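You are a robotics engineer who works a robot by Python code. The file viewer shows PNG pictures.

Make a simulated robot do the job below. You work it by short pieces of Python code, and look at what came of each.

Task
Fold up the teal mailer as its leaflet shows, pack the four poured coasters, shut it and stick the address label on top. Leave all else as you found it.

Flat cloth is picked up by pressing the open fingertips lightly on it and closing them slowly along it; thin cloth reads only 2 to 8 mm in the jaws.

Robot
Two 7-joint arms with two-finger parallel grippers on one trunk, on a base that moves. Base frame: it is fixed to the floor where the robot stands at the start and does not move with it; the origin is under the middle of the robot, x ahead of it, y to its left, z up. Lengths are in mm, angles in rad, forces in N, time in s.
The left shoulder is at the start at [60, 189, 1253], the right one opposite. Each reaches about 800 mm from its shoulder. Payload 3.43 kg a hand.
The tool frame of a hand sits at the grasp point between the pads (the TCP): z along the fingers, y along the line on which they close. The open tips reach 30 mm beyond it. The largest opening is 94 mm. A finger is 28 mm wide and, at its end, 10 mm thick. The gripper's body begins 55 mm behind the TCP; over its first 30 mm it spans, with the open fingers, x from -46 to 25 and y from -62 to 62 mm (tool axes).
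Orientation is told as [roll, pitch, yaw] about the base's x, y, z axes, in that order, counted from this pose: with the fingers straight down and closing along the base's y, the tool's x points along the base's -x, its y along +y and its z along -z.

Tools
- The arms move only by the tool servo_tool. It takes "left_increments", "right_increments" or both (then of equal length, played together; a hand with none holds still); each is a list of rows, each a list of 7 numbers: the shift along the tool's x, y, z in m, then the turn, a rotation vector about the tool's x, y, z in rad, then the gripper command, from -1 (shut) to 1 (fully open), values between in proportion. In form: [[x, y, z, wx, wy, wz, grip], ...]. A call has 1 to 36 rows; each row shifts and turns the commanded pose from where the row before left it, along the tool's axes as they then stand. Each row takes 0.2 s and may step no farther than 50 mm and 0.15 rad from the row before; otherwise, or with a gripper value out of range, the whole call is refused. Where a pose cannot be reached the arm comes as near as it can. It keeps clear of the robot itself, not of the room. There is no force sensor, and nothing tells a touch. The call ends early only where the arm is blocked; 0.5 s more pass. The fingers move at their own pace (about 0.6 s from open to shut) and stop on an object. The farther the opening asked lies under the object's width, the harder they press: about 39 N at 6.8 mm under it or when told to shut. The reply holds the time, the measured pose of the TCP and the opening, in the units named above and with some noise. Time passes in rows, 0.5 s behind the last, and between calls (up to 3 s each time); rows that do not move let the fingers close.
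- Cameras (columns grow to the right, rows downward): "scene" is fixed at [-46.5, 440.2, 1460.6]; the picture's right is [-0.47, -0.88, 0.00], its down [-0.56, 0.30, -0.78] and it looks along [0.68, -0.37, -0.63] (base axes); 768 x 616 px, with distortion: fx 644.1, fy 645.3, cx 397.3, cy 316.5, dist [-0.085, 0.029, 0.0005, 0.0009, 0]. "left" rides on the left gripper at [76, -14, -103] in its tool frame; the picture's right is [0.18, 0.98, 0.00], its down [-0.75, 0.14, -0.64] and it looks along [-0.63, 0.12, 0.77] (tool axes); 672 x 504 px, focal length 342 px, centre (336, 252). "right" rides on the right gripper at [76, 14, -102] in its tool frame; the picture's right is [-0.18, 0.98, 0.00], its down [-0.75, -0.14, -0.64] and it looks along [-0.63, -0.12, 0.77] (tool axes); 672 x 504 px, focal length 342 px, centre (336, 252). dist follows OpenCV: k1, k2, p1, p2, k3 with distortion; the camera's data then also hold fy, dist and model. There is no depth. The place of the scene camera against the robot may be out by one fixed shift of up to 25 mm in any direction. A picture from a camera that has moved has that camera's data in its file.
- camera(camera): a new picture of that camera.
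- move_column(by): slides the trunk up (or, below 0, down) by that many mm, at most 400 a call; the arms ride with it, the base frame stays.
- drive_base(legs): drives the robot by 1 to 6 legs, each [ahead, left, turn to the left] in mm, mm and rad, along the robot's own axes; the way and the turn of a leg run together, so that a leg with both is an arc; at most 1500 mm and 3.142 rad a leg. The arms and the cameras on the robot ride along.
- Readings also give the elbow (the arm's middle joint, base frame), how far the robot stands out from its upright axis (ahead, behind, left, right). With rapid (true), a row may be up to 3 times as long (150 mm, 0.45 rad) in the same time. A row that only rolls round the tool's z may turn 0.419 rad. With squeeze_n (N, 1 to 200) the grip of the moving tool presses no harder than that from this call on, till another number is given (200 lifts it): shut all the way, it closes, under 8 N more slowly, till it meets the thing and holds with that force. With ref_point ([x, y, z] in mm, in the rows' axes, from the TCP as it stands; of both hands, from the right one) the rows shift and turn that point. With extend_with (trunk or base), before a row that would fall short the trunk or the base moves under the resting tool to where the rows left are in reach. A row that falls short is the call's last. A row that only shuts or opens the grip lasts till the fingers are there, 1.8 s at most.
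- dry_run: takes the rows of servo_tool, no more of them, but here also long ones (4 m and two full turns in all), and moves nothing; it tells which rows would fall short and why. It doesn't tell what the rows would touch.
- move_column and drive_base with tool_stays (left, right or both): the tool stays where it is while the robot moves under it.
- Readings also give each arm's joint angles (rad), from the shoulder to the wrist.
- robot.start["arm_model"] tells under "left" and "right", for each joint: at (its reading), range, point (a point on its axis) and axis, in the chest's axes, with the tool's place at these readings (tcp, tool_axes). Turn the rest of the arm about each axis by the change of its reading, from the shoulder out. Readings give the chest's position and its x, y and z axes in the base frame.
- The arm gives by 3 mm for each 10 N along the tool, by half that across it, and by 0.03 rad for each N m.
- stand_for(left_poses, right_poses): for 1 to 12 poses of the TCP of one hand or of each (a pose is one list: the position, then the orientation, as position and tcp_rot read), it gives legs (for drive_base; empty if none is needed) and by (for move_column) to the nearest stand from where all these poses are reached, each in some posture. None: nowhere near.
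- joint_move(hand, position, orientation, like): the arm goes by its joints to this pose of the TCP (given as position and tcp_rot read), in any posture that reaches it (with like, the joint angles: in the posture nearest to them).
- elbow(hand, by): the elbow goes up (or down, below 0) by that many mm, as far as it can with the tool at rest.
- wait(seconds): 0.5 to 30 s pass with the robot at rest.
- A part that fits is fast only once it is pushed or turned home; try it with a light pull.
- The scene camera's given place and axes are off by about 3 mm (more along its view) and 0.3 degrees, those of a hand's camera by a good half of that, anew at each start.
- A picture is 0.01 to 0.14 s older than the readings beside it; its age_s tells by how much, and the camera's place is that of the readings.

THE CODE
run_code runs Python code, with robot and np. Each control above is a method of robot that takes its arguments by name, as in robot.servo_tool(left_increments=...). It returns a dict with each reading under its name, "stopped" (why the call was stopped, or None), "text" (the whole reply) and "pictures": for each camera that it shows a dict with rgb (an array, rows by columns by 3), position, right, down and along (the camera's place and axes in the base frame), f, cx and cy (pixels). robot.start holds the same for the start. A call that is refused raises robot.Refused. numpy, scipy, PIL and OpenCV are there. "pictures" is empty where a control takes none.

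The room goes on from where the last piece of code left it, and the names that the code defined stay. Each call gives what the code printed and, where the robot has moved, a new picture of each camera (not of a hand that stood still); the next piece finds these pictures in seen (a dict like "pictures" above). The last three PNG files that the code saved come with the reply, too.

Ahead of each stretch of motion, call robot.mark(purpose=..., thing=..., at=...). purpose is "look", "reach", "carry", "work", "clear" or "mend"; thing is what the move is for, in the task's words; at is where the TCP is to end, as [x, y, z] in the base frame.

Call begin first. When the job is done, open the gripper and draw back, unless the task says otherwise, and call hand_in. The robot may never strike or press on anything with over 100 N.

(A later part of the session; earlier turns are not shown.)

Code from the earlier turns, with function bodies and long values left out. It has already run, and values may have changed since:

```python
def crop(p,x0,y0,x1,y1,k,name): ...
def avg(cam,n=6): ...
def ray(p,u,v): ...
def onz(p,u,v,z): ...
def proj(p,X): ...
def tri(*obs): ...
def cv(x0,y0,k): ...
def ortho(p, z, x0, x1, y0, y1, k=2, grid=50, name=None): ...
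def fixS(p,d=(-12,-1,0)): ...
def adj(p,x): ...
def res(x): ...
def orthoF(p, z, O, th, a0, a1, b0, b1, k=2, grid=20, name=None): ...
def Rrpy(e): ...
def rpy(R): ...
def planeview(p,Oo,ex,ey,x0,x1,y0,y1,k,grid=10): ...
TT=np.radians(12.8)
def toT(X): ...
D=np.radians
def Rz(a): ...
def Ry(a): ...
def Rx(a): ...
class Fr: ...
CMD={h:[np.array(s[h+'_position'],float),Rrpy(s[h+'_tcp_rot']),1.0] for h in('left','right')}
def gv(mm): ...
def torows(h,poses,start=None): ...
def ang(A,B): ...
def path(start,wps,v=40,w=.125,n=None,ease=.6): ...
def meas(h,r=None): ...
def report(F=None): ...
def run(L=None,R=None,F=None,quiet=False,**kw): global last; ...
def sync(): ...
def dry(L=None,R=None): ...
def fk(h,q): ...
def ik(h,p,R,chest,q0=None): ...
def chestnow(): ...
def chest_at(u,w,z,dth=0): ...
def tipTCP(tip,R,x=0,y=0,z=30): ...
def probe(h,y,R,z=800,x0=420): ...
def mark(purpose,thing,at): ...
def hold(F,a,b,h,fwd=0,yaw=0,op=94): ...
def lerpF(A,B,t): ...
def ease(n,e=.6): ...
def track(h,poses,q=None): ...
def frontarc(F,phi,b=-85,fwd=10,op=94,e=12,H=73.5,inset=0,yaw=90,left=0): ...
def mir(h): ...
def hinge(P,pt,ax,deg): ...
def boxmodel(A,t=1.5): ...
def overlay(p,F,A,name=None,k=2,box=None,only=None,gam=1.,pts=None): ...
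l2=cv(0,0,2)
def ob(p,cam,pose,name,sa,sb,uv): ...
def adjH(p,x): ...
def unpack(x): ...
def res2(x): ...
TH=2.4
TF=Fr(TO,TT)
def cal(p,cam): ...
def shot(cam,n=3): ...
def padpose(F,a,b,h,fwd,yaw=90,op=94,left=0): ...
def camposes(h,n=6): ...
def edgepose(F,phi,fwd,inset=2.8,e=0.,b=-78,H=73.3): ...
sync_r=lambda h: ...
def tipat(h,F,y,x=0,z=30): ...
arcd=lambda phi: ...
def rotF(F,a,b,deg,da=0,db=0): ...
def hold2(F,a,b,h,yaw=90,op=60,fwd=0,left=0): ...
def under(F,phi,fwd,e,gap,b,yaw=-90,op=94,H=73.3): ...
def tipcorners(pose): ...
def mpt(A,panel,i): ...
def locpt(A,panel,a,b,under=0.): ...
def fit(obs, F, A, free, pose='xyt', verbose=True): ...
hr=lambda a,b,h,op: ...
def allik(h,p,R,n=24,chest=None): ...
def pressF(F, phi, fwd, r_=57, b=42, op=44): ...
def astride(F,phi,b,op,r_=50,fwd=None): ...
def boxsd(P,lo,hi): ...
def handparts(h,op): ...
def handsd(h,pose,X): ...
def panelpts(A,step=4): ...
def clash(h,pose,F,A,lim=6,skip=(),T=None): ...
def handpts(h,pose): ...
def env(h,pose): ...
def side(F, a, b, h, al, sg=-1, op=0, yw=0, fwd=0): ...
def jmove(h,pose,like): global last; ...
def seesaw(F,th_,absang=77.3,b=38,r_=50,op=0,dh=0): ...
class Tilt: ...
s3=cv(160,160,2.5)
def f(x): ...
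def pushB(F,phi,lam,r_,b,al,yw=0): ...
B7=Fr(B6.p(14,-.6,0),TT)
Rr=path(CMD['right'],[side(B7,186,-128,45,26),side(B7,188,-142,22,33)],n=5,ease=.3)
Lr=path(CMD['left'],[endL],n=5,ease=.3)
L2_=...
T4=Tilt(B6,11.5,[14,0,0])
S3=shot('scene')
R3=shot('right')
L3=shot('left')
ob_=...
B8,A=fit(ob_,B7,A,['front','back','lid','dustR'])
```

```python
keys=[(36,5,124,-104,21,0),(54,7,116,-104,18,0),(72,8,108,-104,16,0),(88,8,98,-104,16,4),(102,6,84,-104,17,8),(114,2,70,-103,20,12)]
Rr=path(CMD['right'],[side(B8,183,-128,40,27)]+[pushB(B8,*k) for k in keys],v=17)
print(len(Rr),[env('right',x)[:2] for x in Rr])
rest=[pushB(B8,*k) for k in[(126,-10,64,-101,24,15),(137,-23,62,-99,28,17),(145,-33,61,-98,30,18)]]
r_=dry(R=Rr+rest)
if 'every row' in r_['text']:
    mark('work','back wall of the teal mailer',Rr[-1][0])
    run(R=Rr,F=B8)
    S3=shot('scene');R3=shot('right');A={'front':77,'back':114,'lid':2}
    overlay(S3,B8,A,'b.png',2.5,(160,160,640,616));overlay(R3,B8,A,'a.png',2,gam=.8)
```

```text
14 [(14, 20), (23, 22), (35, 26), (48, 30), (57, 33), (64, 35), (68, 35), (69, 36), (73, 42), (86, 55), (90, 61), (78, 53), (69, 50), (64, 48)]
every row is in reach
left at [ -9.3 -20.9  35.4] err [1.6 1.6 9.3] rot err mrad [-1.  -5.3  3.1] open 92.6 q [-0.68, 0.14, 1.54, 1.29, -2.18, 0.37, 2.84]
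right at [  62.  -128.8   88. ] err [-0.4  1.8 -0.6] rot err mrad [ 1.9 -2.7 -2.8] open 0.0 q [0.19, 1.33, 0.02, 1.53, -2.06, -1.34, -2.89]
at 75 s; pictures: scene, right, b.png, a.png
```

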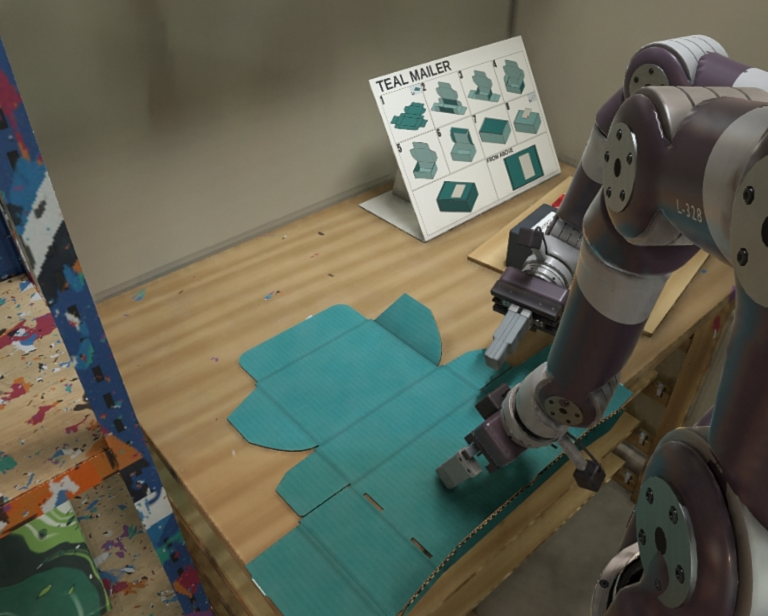

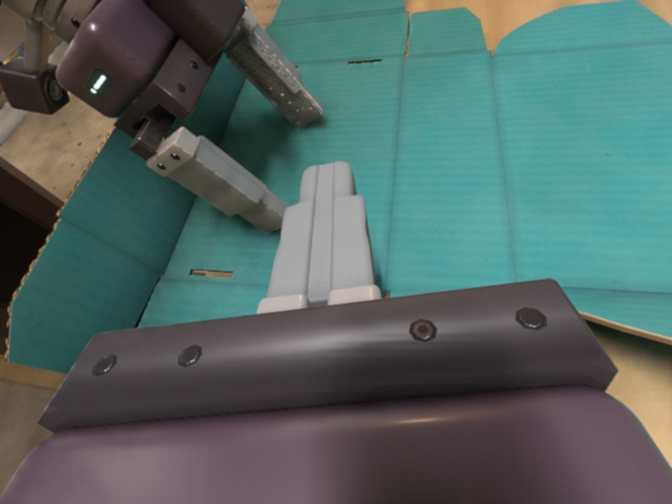

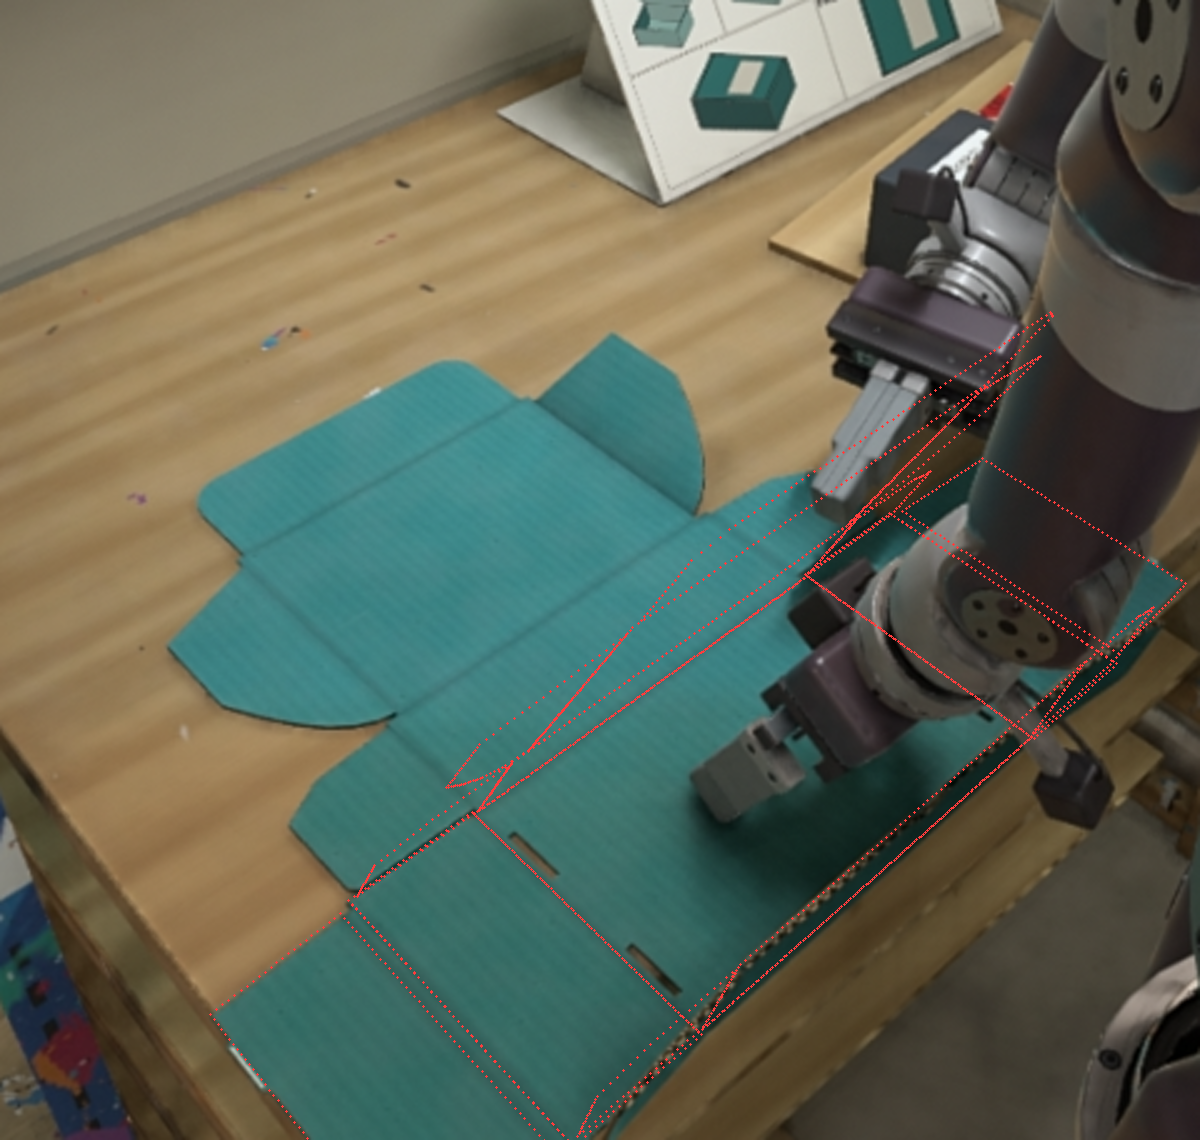

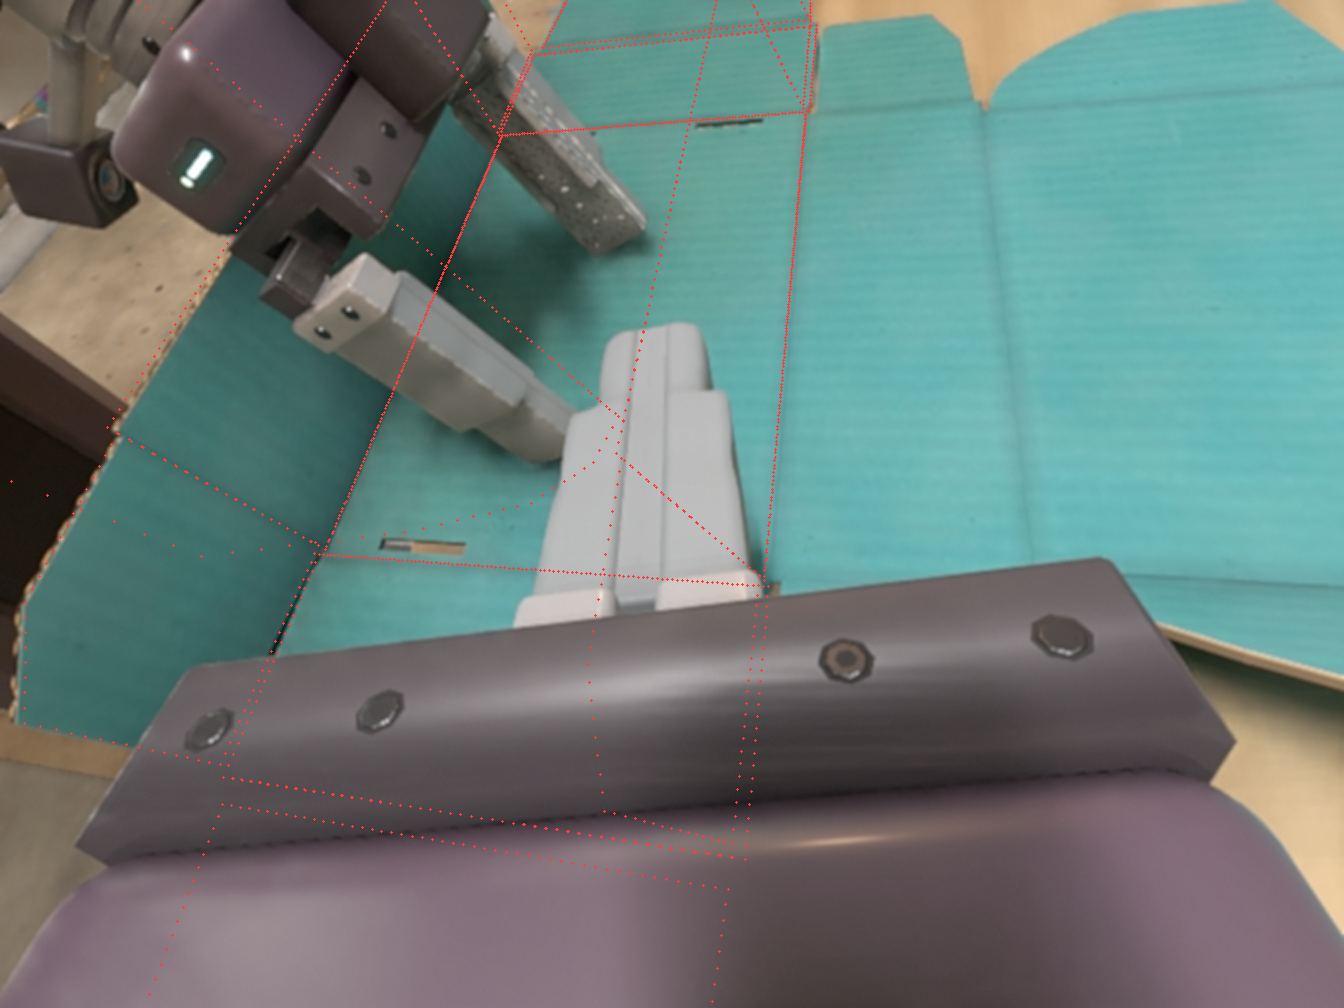

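```python
ob_=[(S3,'inL',70,268,s3(215,1012)),(S3,'beL',131,187,s3(290,826)),(S3,'dustL',269.5,171,s3(168,647)),(S3,'dustR',269.5,-171,s3(614,333)),(S3,'dustR',214,-171,s3(677,374)),(S3,'floor',78.3,116,s3(475,810)),(S3,'lid',150,-107,s3(694,516)),(R3,'floor',78.3,-116,l2(773,587)),(R3,'floor',78.3,116,l2(811,112)),(R3,'lid',150,107,l2(986,110)),(R3,'front',-149,-115.4,l2(117,432))]
B8,A=fit(ob_,B8,{'front':77,'dustR':45},['front','back','lid','dustR']);print(TF.inv(B8.o),np.degrees(B8.th-TT))
def flapgrip(F,phi,lam,dl,s_=42,d=19,op=0,sg=-1,dr=0):
    f=D(phi);g=f+D(lam);er=np.array([np.cos(g),0,np.sin(g)]);ni=np.array([-np.sin(g),0,np.cos(g)])
    ef=np.array([0,sg,0])*np.cos(D(dl))+ni*np.sin(D(dl))
    P=np.array([76+(73+dr)*np.cos(f),sg*107,TH/2+(73+dr)*np.sin(f)])+er*s_+ef*(d+30)
    return (F.p(P),F.R@np.array([er,np.cross(-ef,er),-ef]).T,gv(op))
d0=A['dustR']
keys=[(0,0,d0+5),(10,0,d0+2),(25,0,38),(45,0,28),(65,0,18),(85,0,10),(100,0,6),(115,-10,4),(130,-25,3),(144,-39,2)]
q=None
pre=flapgrip(B8,0,0,d0+5,d=70,op=32)
Rr=path(CMD['right'],[pre,flapgrip(B8,0,0,d0+5,d=34,op=30),flapgrip(B8,0,0,d0+5,op=20)],v=35)
print(len(Rr),[(env('right',x)[:2],clash('right',x,B8,A,4)) for x in Rr[::2]+Rr[-1:]])
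arc=[flapgrip(B8,*k) for k in keys]
for k,x,q in zip(keys,arc,track('right',Rr+arc)[len(Rr):]):
    print(k,env('right',x)[:2],clash('right',x,B8,{'front':77,'back':k[0],'lid':k[1],'dustR':k[2]},6,skip=('dustR',)),np.round(q,2).tolist())
dry(R=Rr+arc);
```

```text
shift [ 0.9 -1.  -0. ] rot [ 0.  -0.   0.3] {'front': np.float64(78.8), 'back': np.float64(0.7), 'lid': np.float64(-2.7), 'dustR': np.float64(41.5)} res [ 0.2  0.3 -0.  -1.9  0.3  0.3  0.2  0.   0.3 -0.9 -0.  -1.   1.  -0.8
  1.7 -2.4 -0.1  1.2 -2.8  0.7 -0.1 -0.7]
[  50.3 -268.9    0. ] 1.4384671834006428
17 [((63, 46), []), ((61, 43), []), ((57, 48), []), ((53, 55), []), ((48, 63), []), ((43, 64), []), ((38, 70), []), ((30, 79), []), ((1, 85), []), ((1, 85), [])]
(0, 0, np.float64(46.522443036023574)) (8, 85) [] [0.09, 1.53, -0.17, 1.12, -2.21, -1.02, -0.77, 0.0]
(10, 0, np.float64(43.522443036023574)) (24, 84) [] [0.11, 1.39, -0.1, 1.33, -1.99, -0.94, -1.13, 0.0]
(25, 0, 38) (47, 77) [] [0.16, 1.27, -0.0, 1.51, -1.69, -0.98, -1.66, 0.0]
(45, 0, 28) (62, 63) [] [0.24, 1.25, 0.09, 1.58, -1.56, -1.22, -2.17, 0.0]
(65, 0, 18) (67, 37) [] [0.3, 1.31, 0.13, 1.54, -1.63, -1.45, -2.55, 0.0]
(85, 0, 10) (68, 26) [] [0.33, 1.34, 0.16, 1.51, -1.75, -1.58, -2.92, 0.0]
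(100, 0, 6) (59, 29) [] [0.34, 0.96, 1.14, 0.7, -1.81, -1.68, -2.97, 0.0]
(115, -10, 4) (53, 38) [] [0.36, 0.91, 1.42, 0.36, -1.85, -1.72, -2.97, 0.0]
(130, -25, 3) (44, 47) [] [0.37, 0.93, 1.5, 0.26, -1.88, -1.73, -2.97, 0.0]
(144, -39, 2) (32, 53) [] [0.38, 0.98, 1.54, 0.17, -1.9, -1.74, -2.97, 0.0]
every row is in reach
at 75 s; pictures: scene
```

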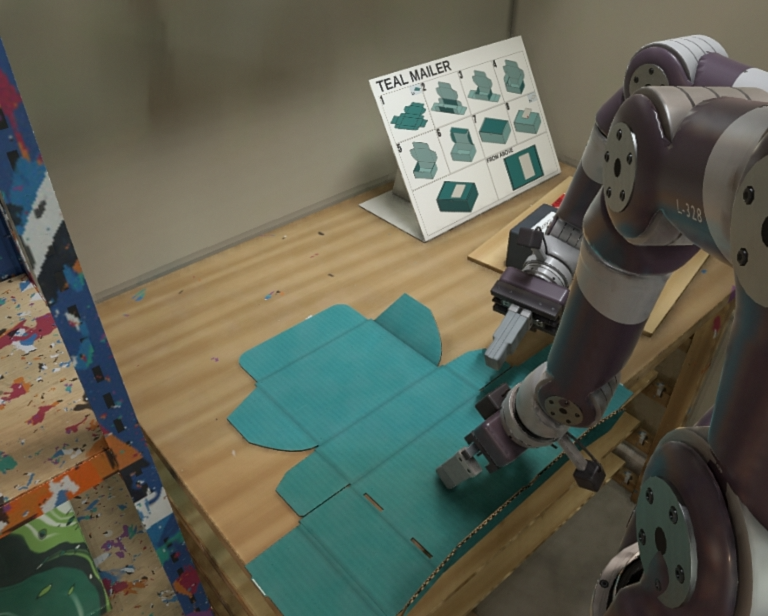

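```python
Rr=path(CMD['right'],[flapgrip(B8,0,0,47,d=70,op=32),flapgrip(B8,0,0,47,d=40,op=30)],v=35)
mark('mend','back wall of the teal mailer',flapgrip(B8,0,0,49,d=21)[0])
run(R=Rr,F=B8)
R3=shot('right');A={'front':78,'dustR':42};overlay(R3,B8,A,'a.png',2,gam=.8);
```

```text
left at [ -9.9 -19.7  35.3] err [2.  1.7 9.2] rot err mrad [-0.1 -5.3 -0.4] open 92.5 q [-0.68, 0.13, 1.54, 1.29, -2.18, 0.37, 2.84]
right at [ 189.2 -156.3   50.7] err [-1.8 -1.5 -1.7] rot err mrad [4.5 1.  1.1] open 29.8 q [0.11, 1.44, -0.13, 1.19, -2.21, -1.01, -0.8]
at 78 s; pictures: scene, right, a.png
```

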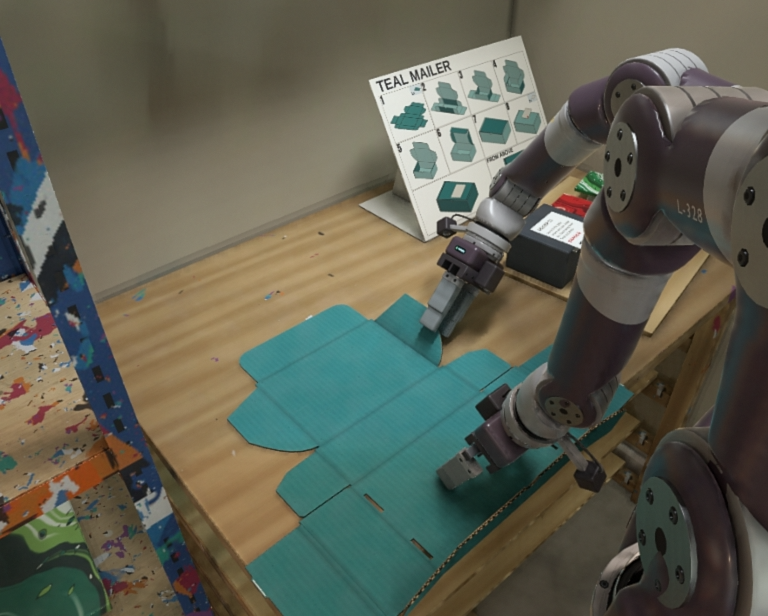

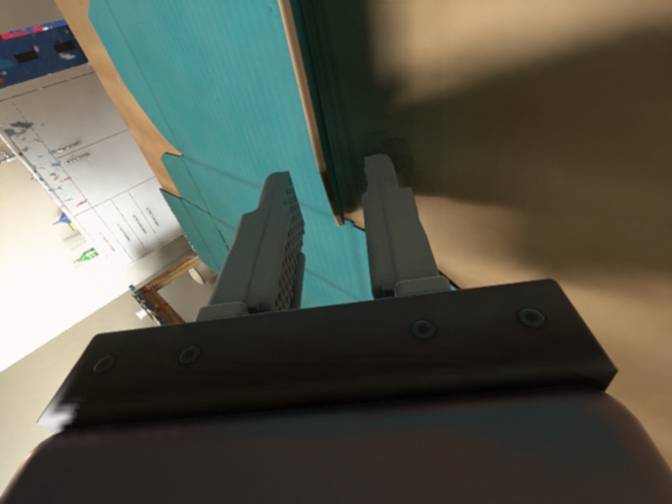

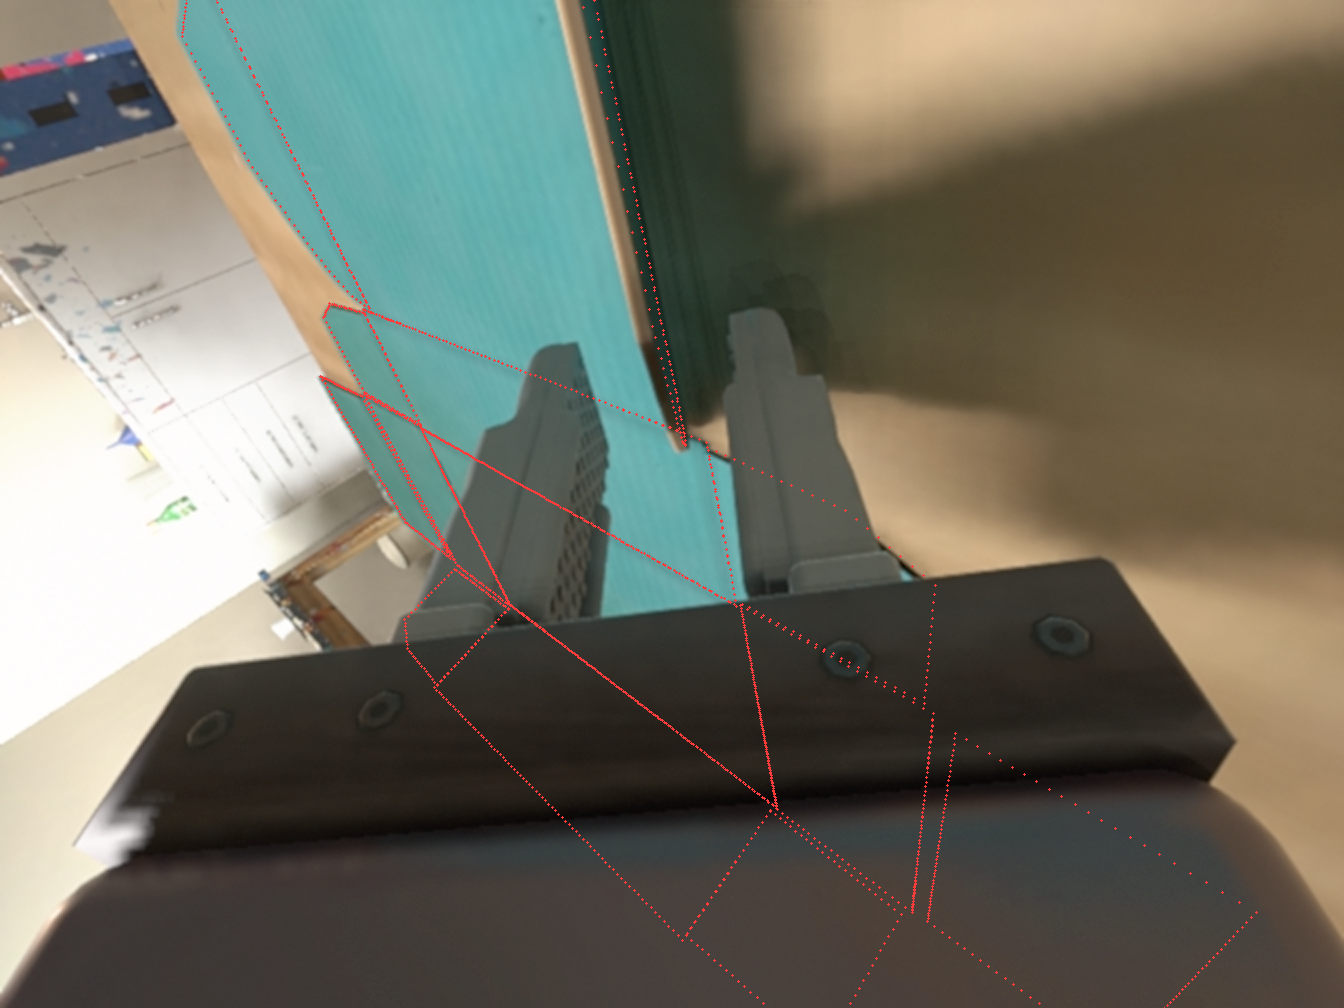

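```python
off=B8.R@np.array([1.8,1.5,1.7])
def fg(phi,lam,dl,**k):
    p,R,g=flapgrip(B8,phi,lam,dl,**{'d':20,**k});return (p+off*max(0,1-phi/90),R,g)
Rg=[fg(0,0,47,d=29,op=20),fg(0,0,47,op=12),fg(0,0,47),fg(0,0,47)]
phis=[0,10,25,45,65,85,100,115,130,144];lamf=lambda f:np.interp(f,phis,[0,0,0,0,0,0,0,-10,-25,-39]);dlf=lambda f:np.interp(f,phis,[47,44,38,28,18,10,6,4,3,2])
Ra=[fg(f,lamf(f),dlf(f)) for f in(2,7,13,20,27,34,41,48,55,62,69,76,82,85)]
mark('work','back wall of the teal mailer',Ra[-1][0])
run(R=Rg+Ra,F=B8)
S3=shot('scene');R3=shot('right');A={'front':78,'back':85,'dustR':10}
overlay(S3,B8,A,'b.png',2.5,(160,160,640,616));overlay(R3,B8,A,'a.png',2,gam=.8);
```

```text
left at [-10.2 -19.5  35.3] err [1.7 1.9 9.2] rot err mrad [-1.  -4.3  4.1] open 92.6 q [-0.68, 0.14, 1.54, 1.29, -2.18, 0.37, 2.84]
right at [  78.5 -154.   119.4] err [1.  2.2 2.8] rot err mrad [  1.5 -11.5  -5.2] open 6.3 q [0.32, 1.28, 0.26, 1.48, -1.74, -1.58, -2.95]
at 83 s; pictures: scene, right, b.png, a.png
```

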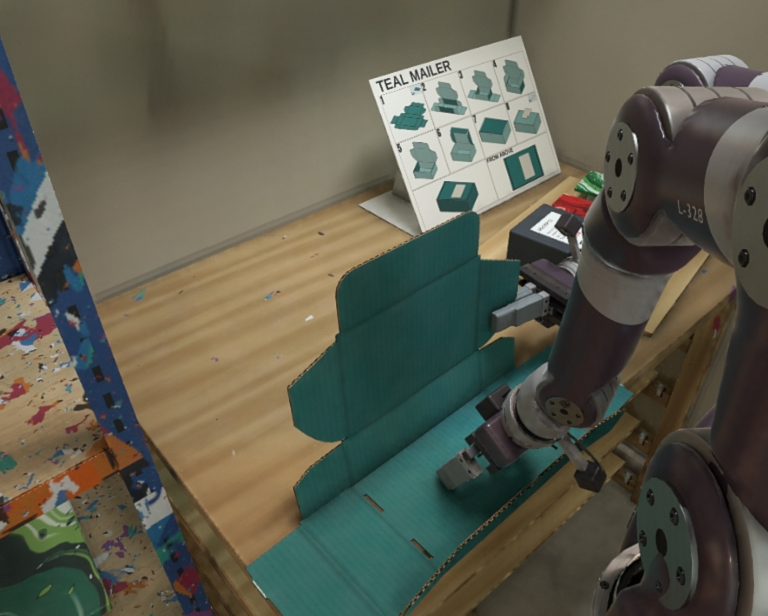

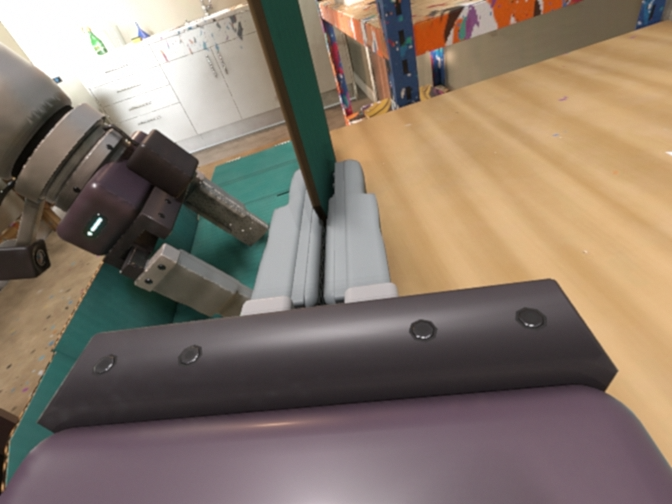

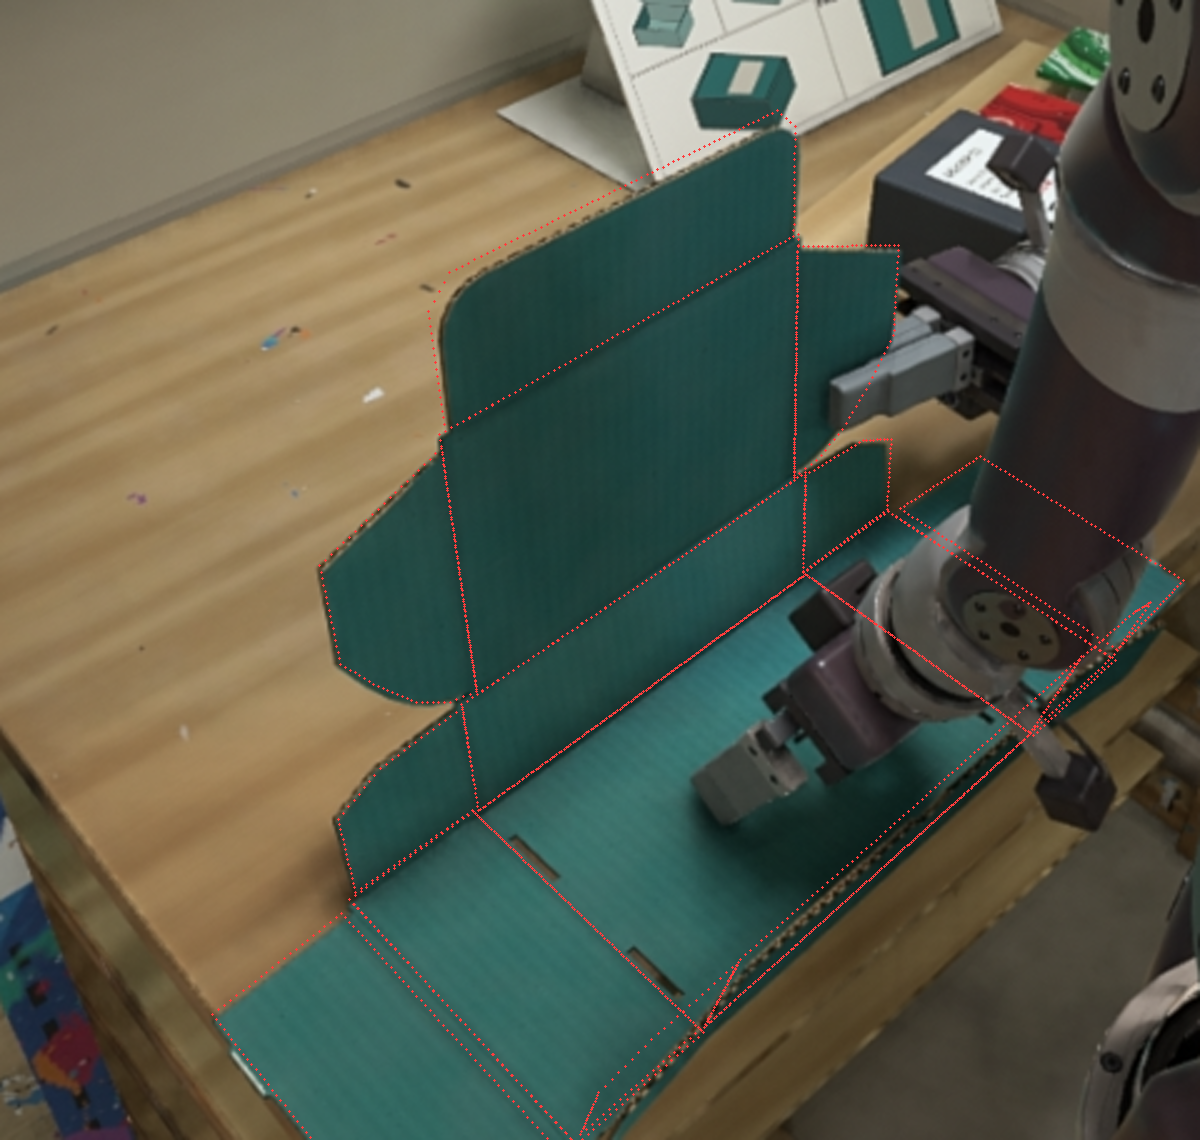

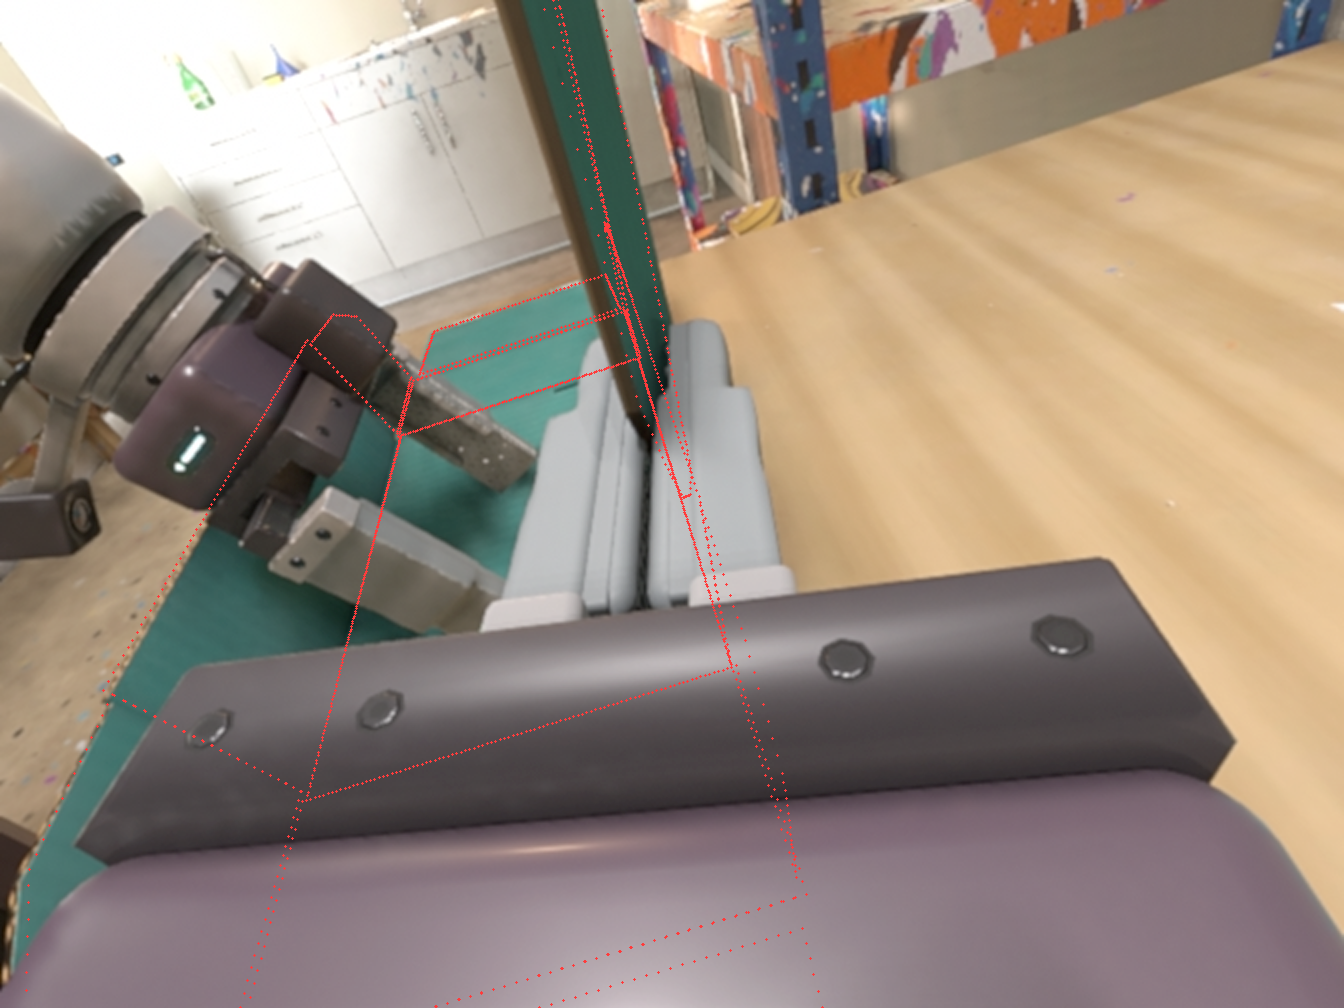

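```python
Ra=[fg(f,lamf(f),dlf(f)+3,dr=1.5) for f in(89,96,103,111,119,126,131)]
mark('work','back wall of the teal mailer',Ra[-1][0])
run(R=Ra,F=B8)
S3=shot('scene');R3=shot('right');A={'front':78,'back':130,'lid':-24,'dustR':6}
overlay(S3,B8,A,'b.png',2.5,(160,160,640,616));overlay(R3,B8,A,'a.png',2,gam=.8);
```

```text
left at [-10.3 -19.5  35.3] err [1.6 1.9 9.2] rot err mrad [-2.  -8.3  2.7] open 92.6 q [-0.68, 0.14, 1.53, 1.3, -2.19, 0.38, 2.84]
right at [  10.2 -155.3  101.8] err [-1.   1.4  5.1] rot err mrad [  8.  -23.9  -8.2] open 6.3 q [0.38, 0.85, 1.61, 0.27, -1.84, -1.72, -3.03]
at 85 s; pictures: scene, right, b.png, a.png
```

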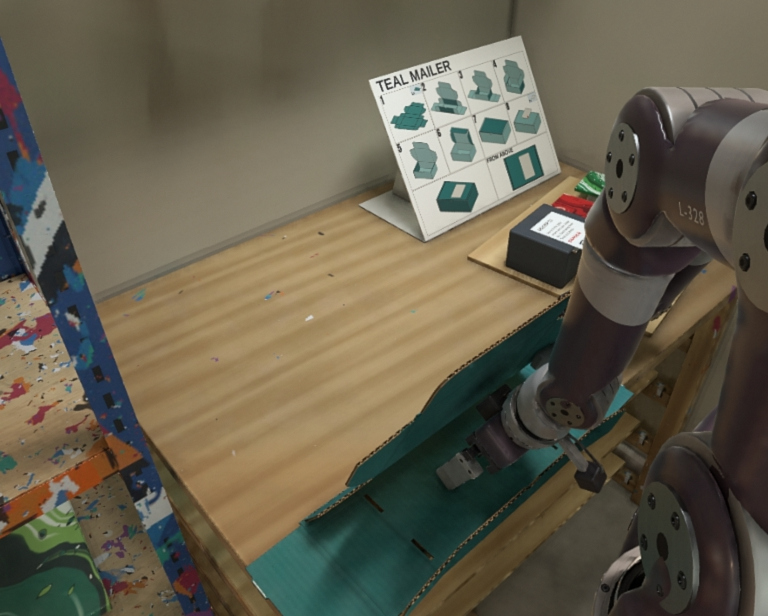

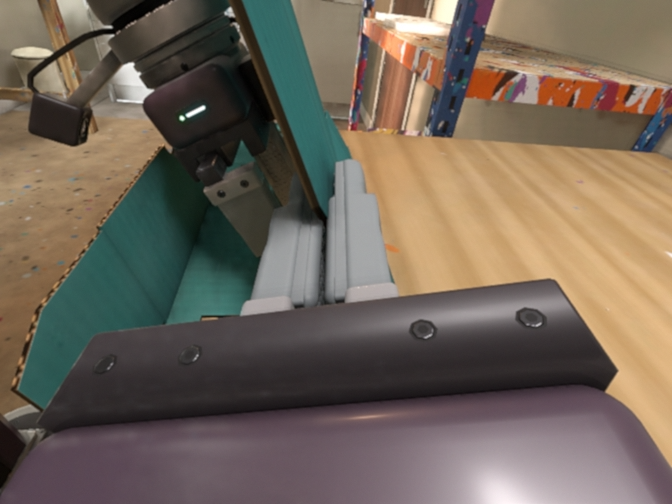

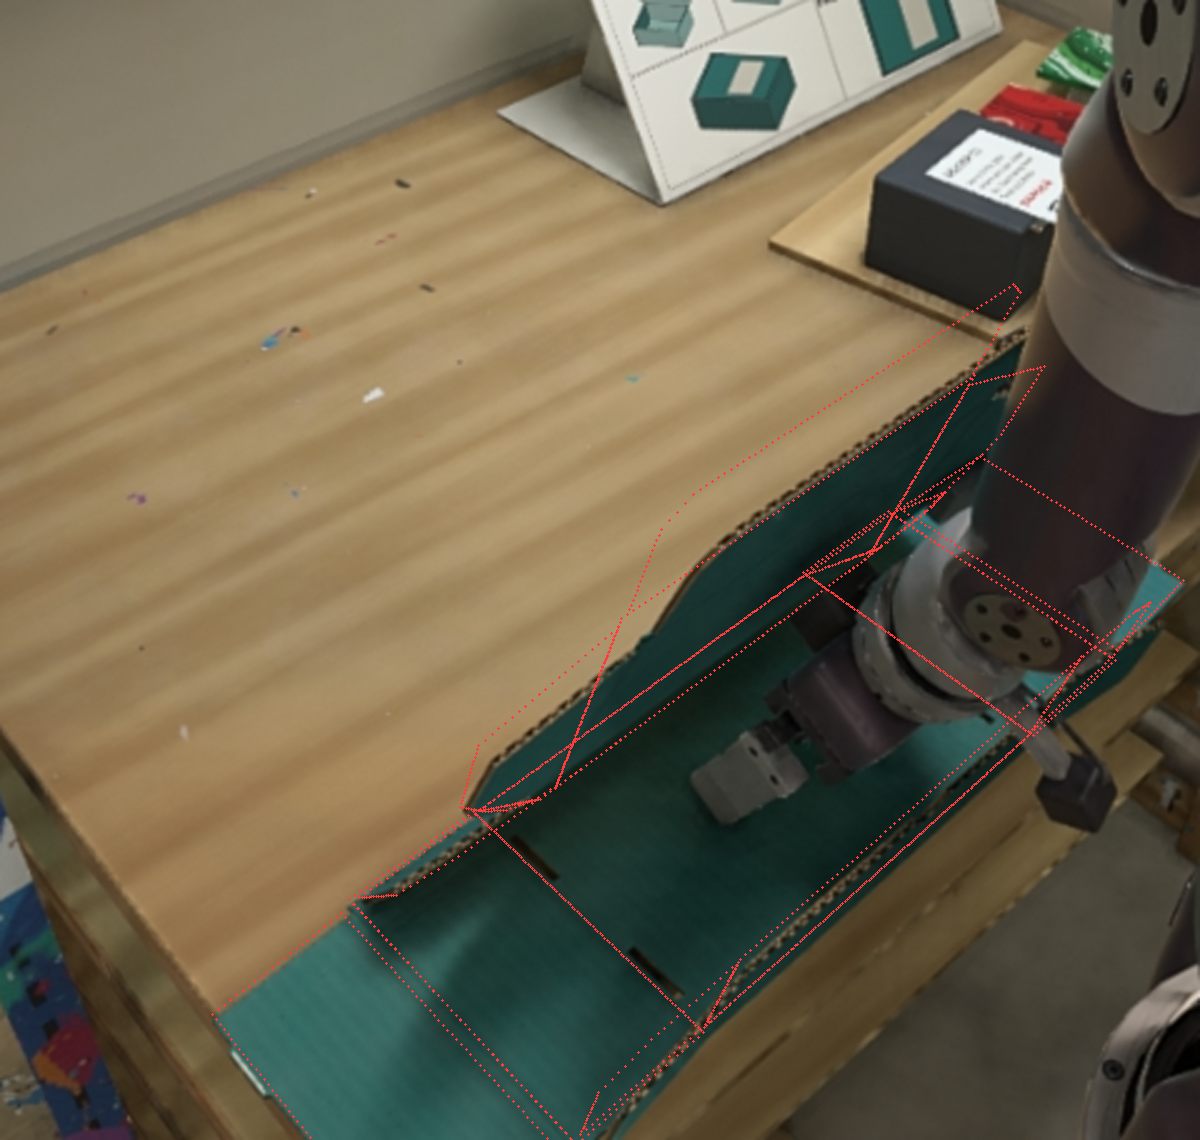

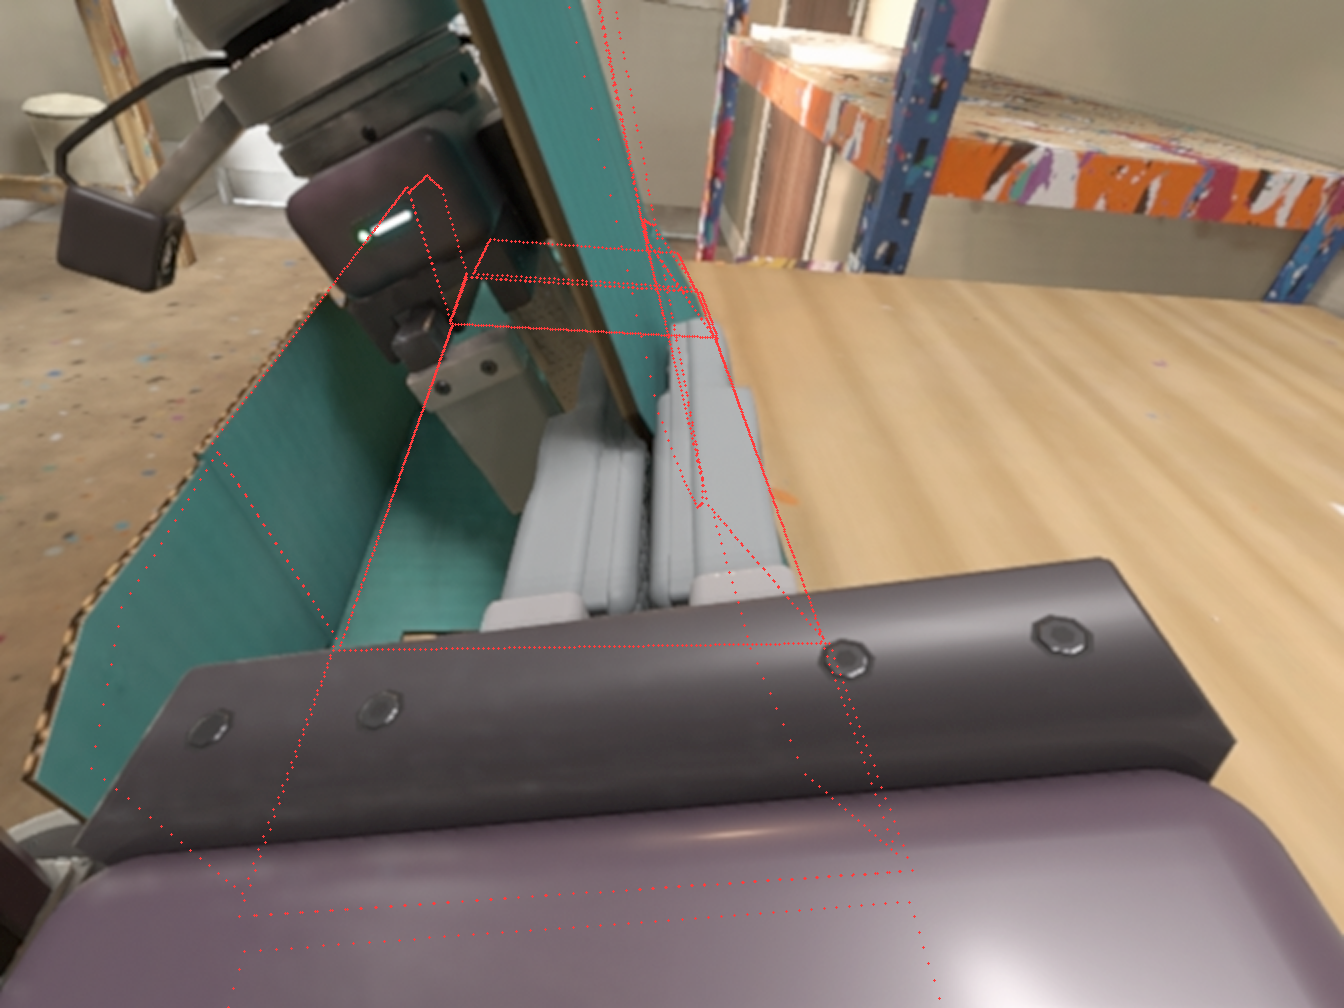

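```python
Ra=[fg(f,106-f,6,dr=dr) for f,dr in((134,3.5),(139,4),(143,4),(146,4),(146,4))]
r_=dry(R=Ra)
mark('work','back wall of the teal mailer',Ra[-1][0])
run(R=Ra,F=B8)
S3=shot('scene');R3=shot('right');L3=shot('left');A={'front':78,'back':142,'lid':-32,'dustR':6}
overlay(S3,B8,A,'b.png',3,(240,280,640,616));overlay(R3,B8,A,'a.png',2,gam=.8);overlay(L3,B8,A,'c.png',2,gam=.7);
```

```text
right hand would fall short: row 3 (row 3: joint 3, 7 at its end (1 is at the shoulder); short by 6.0 mm and 0.0 rad; another posture of the arm reaches the last pose; with extend_with the robot looks for a place from which the rows are in reach)
left at [-12.6 -19.1  34.6] err [-0.7  2.3  8.5] rot err mrad [  0.1 -34.3   5.1] open 92.6 q [-0.69, 0.14, 1.55, 1.28, -2.2, 0.41, 2.87]
right at [  -4.2 -154.3   90. ] err [0.3 2.4 6.8] rot err mrad [  7.1 -20.5 -12. ] open 6.2 q [0.4, 0.9, 1.67, 0.16, -1.85, -1.73, -3.05]
at 87 s; pictures: scene, right, b.png, a.png, c.png
```

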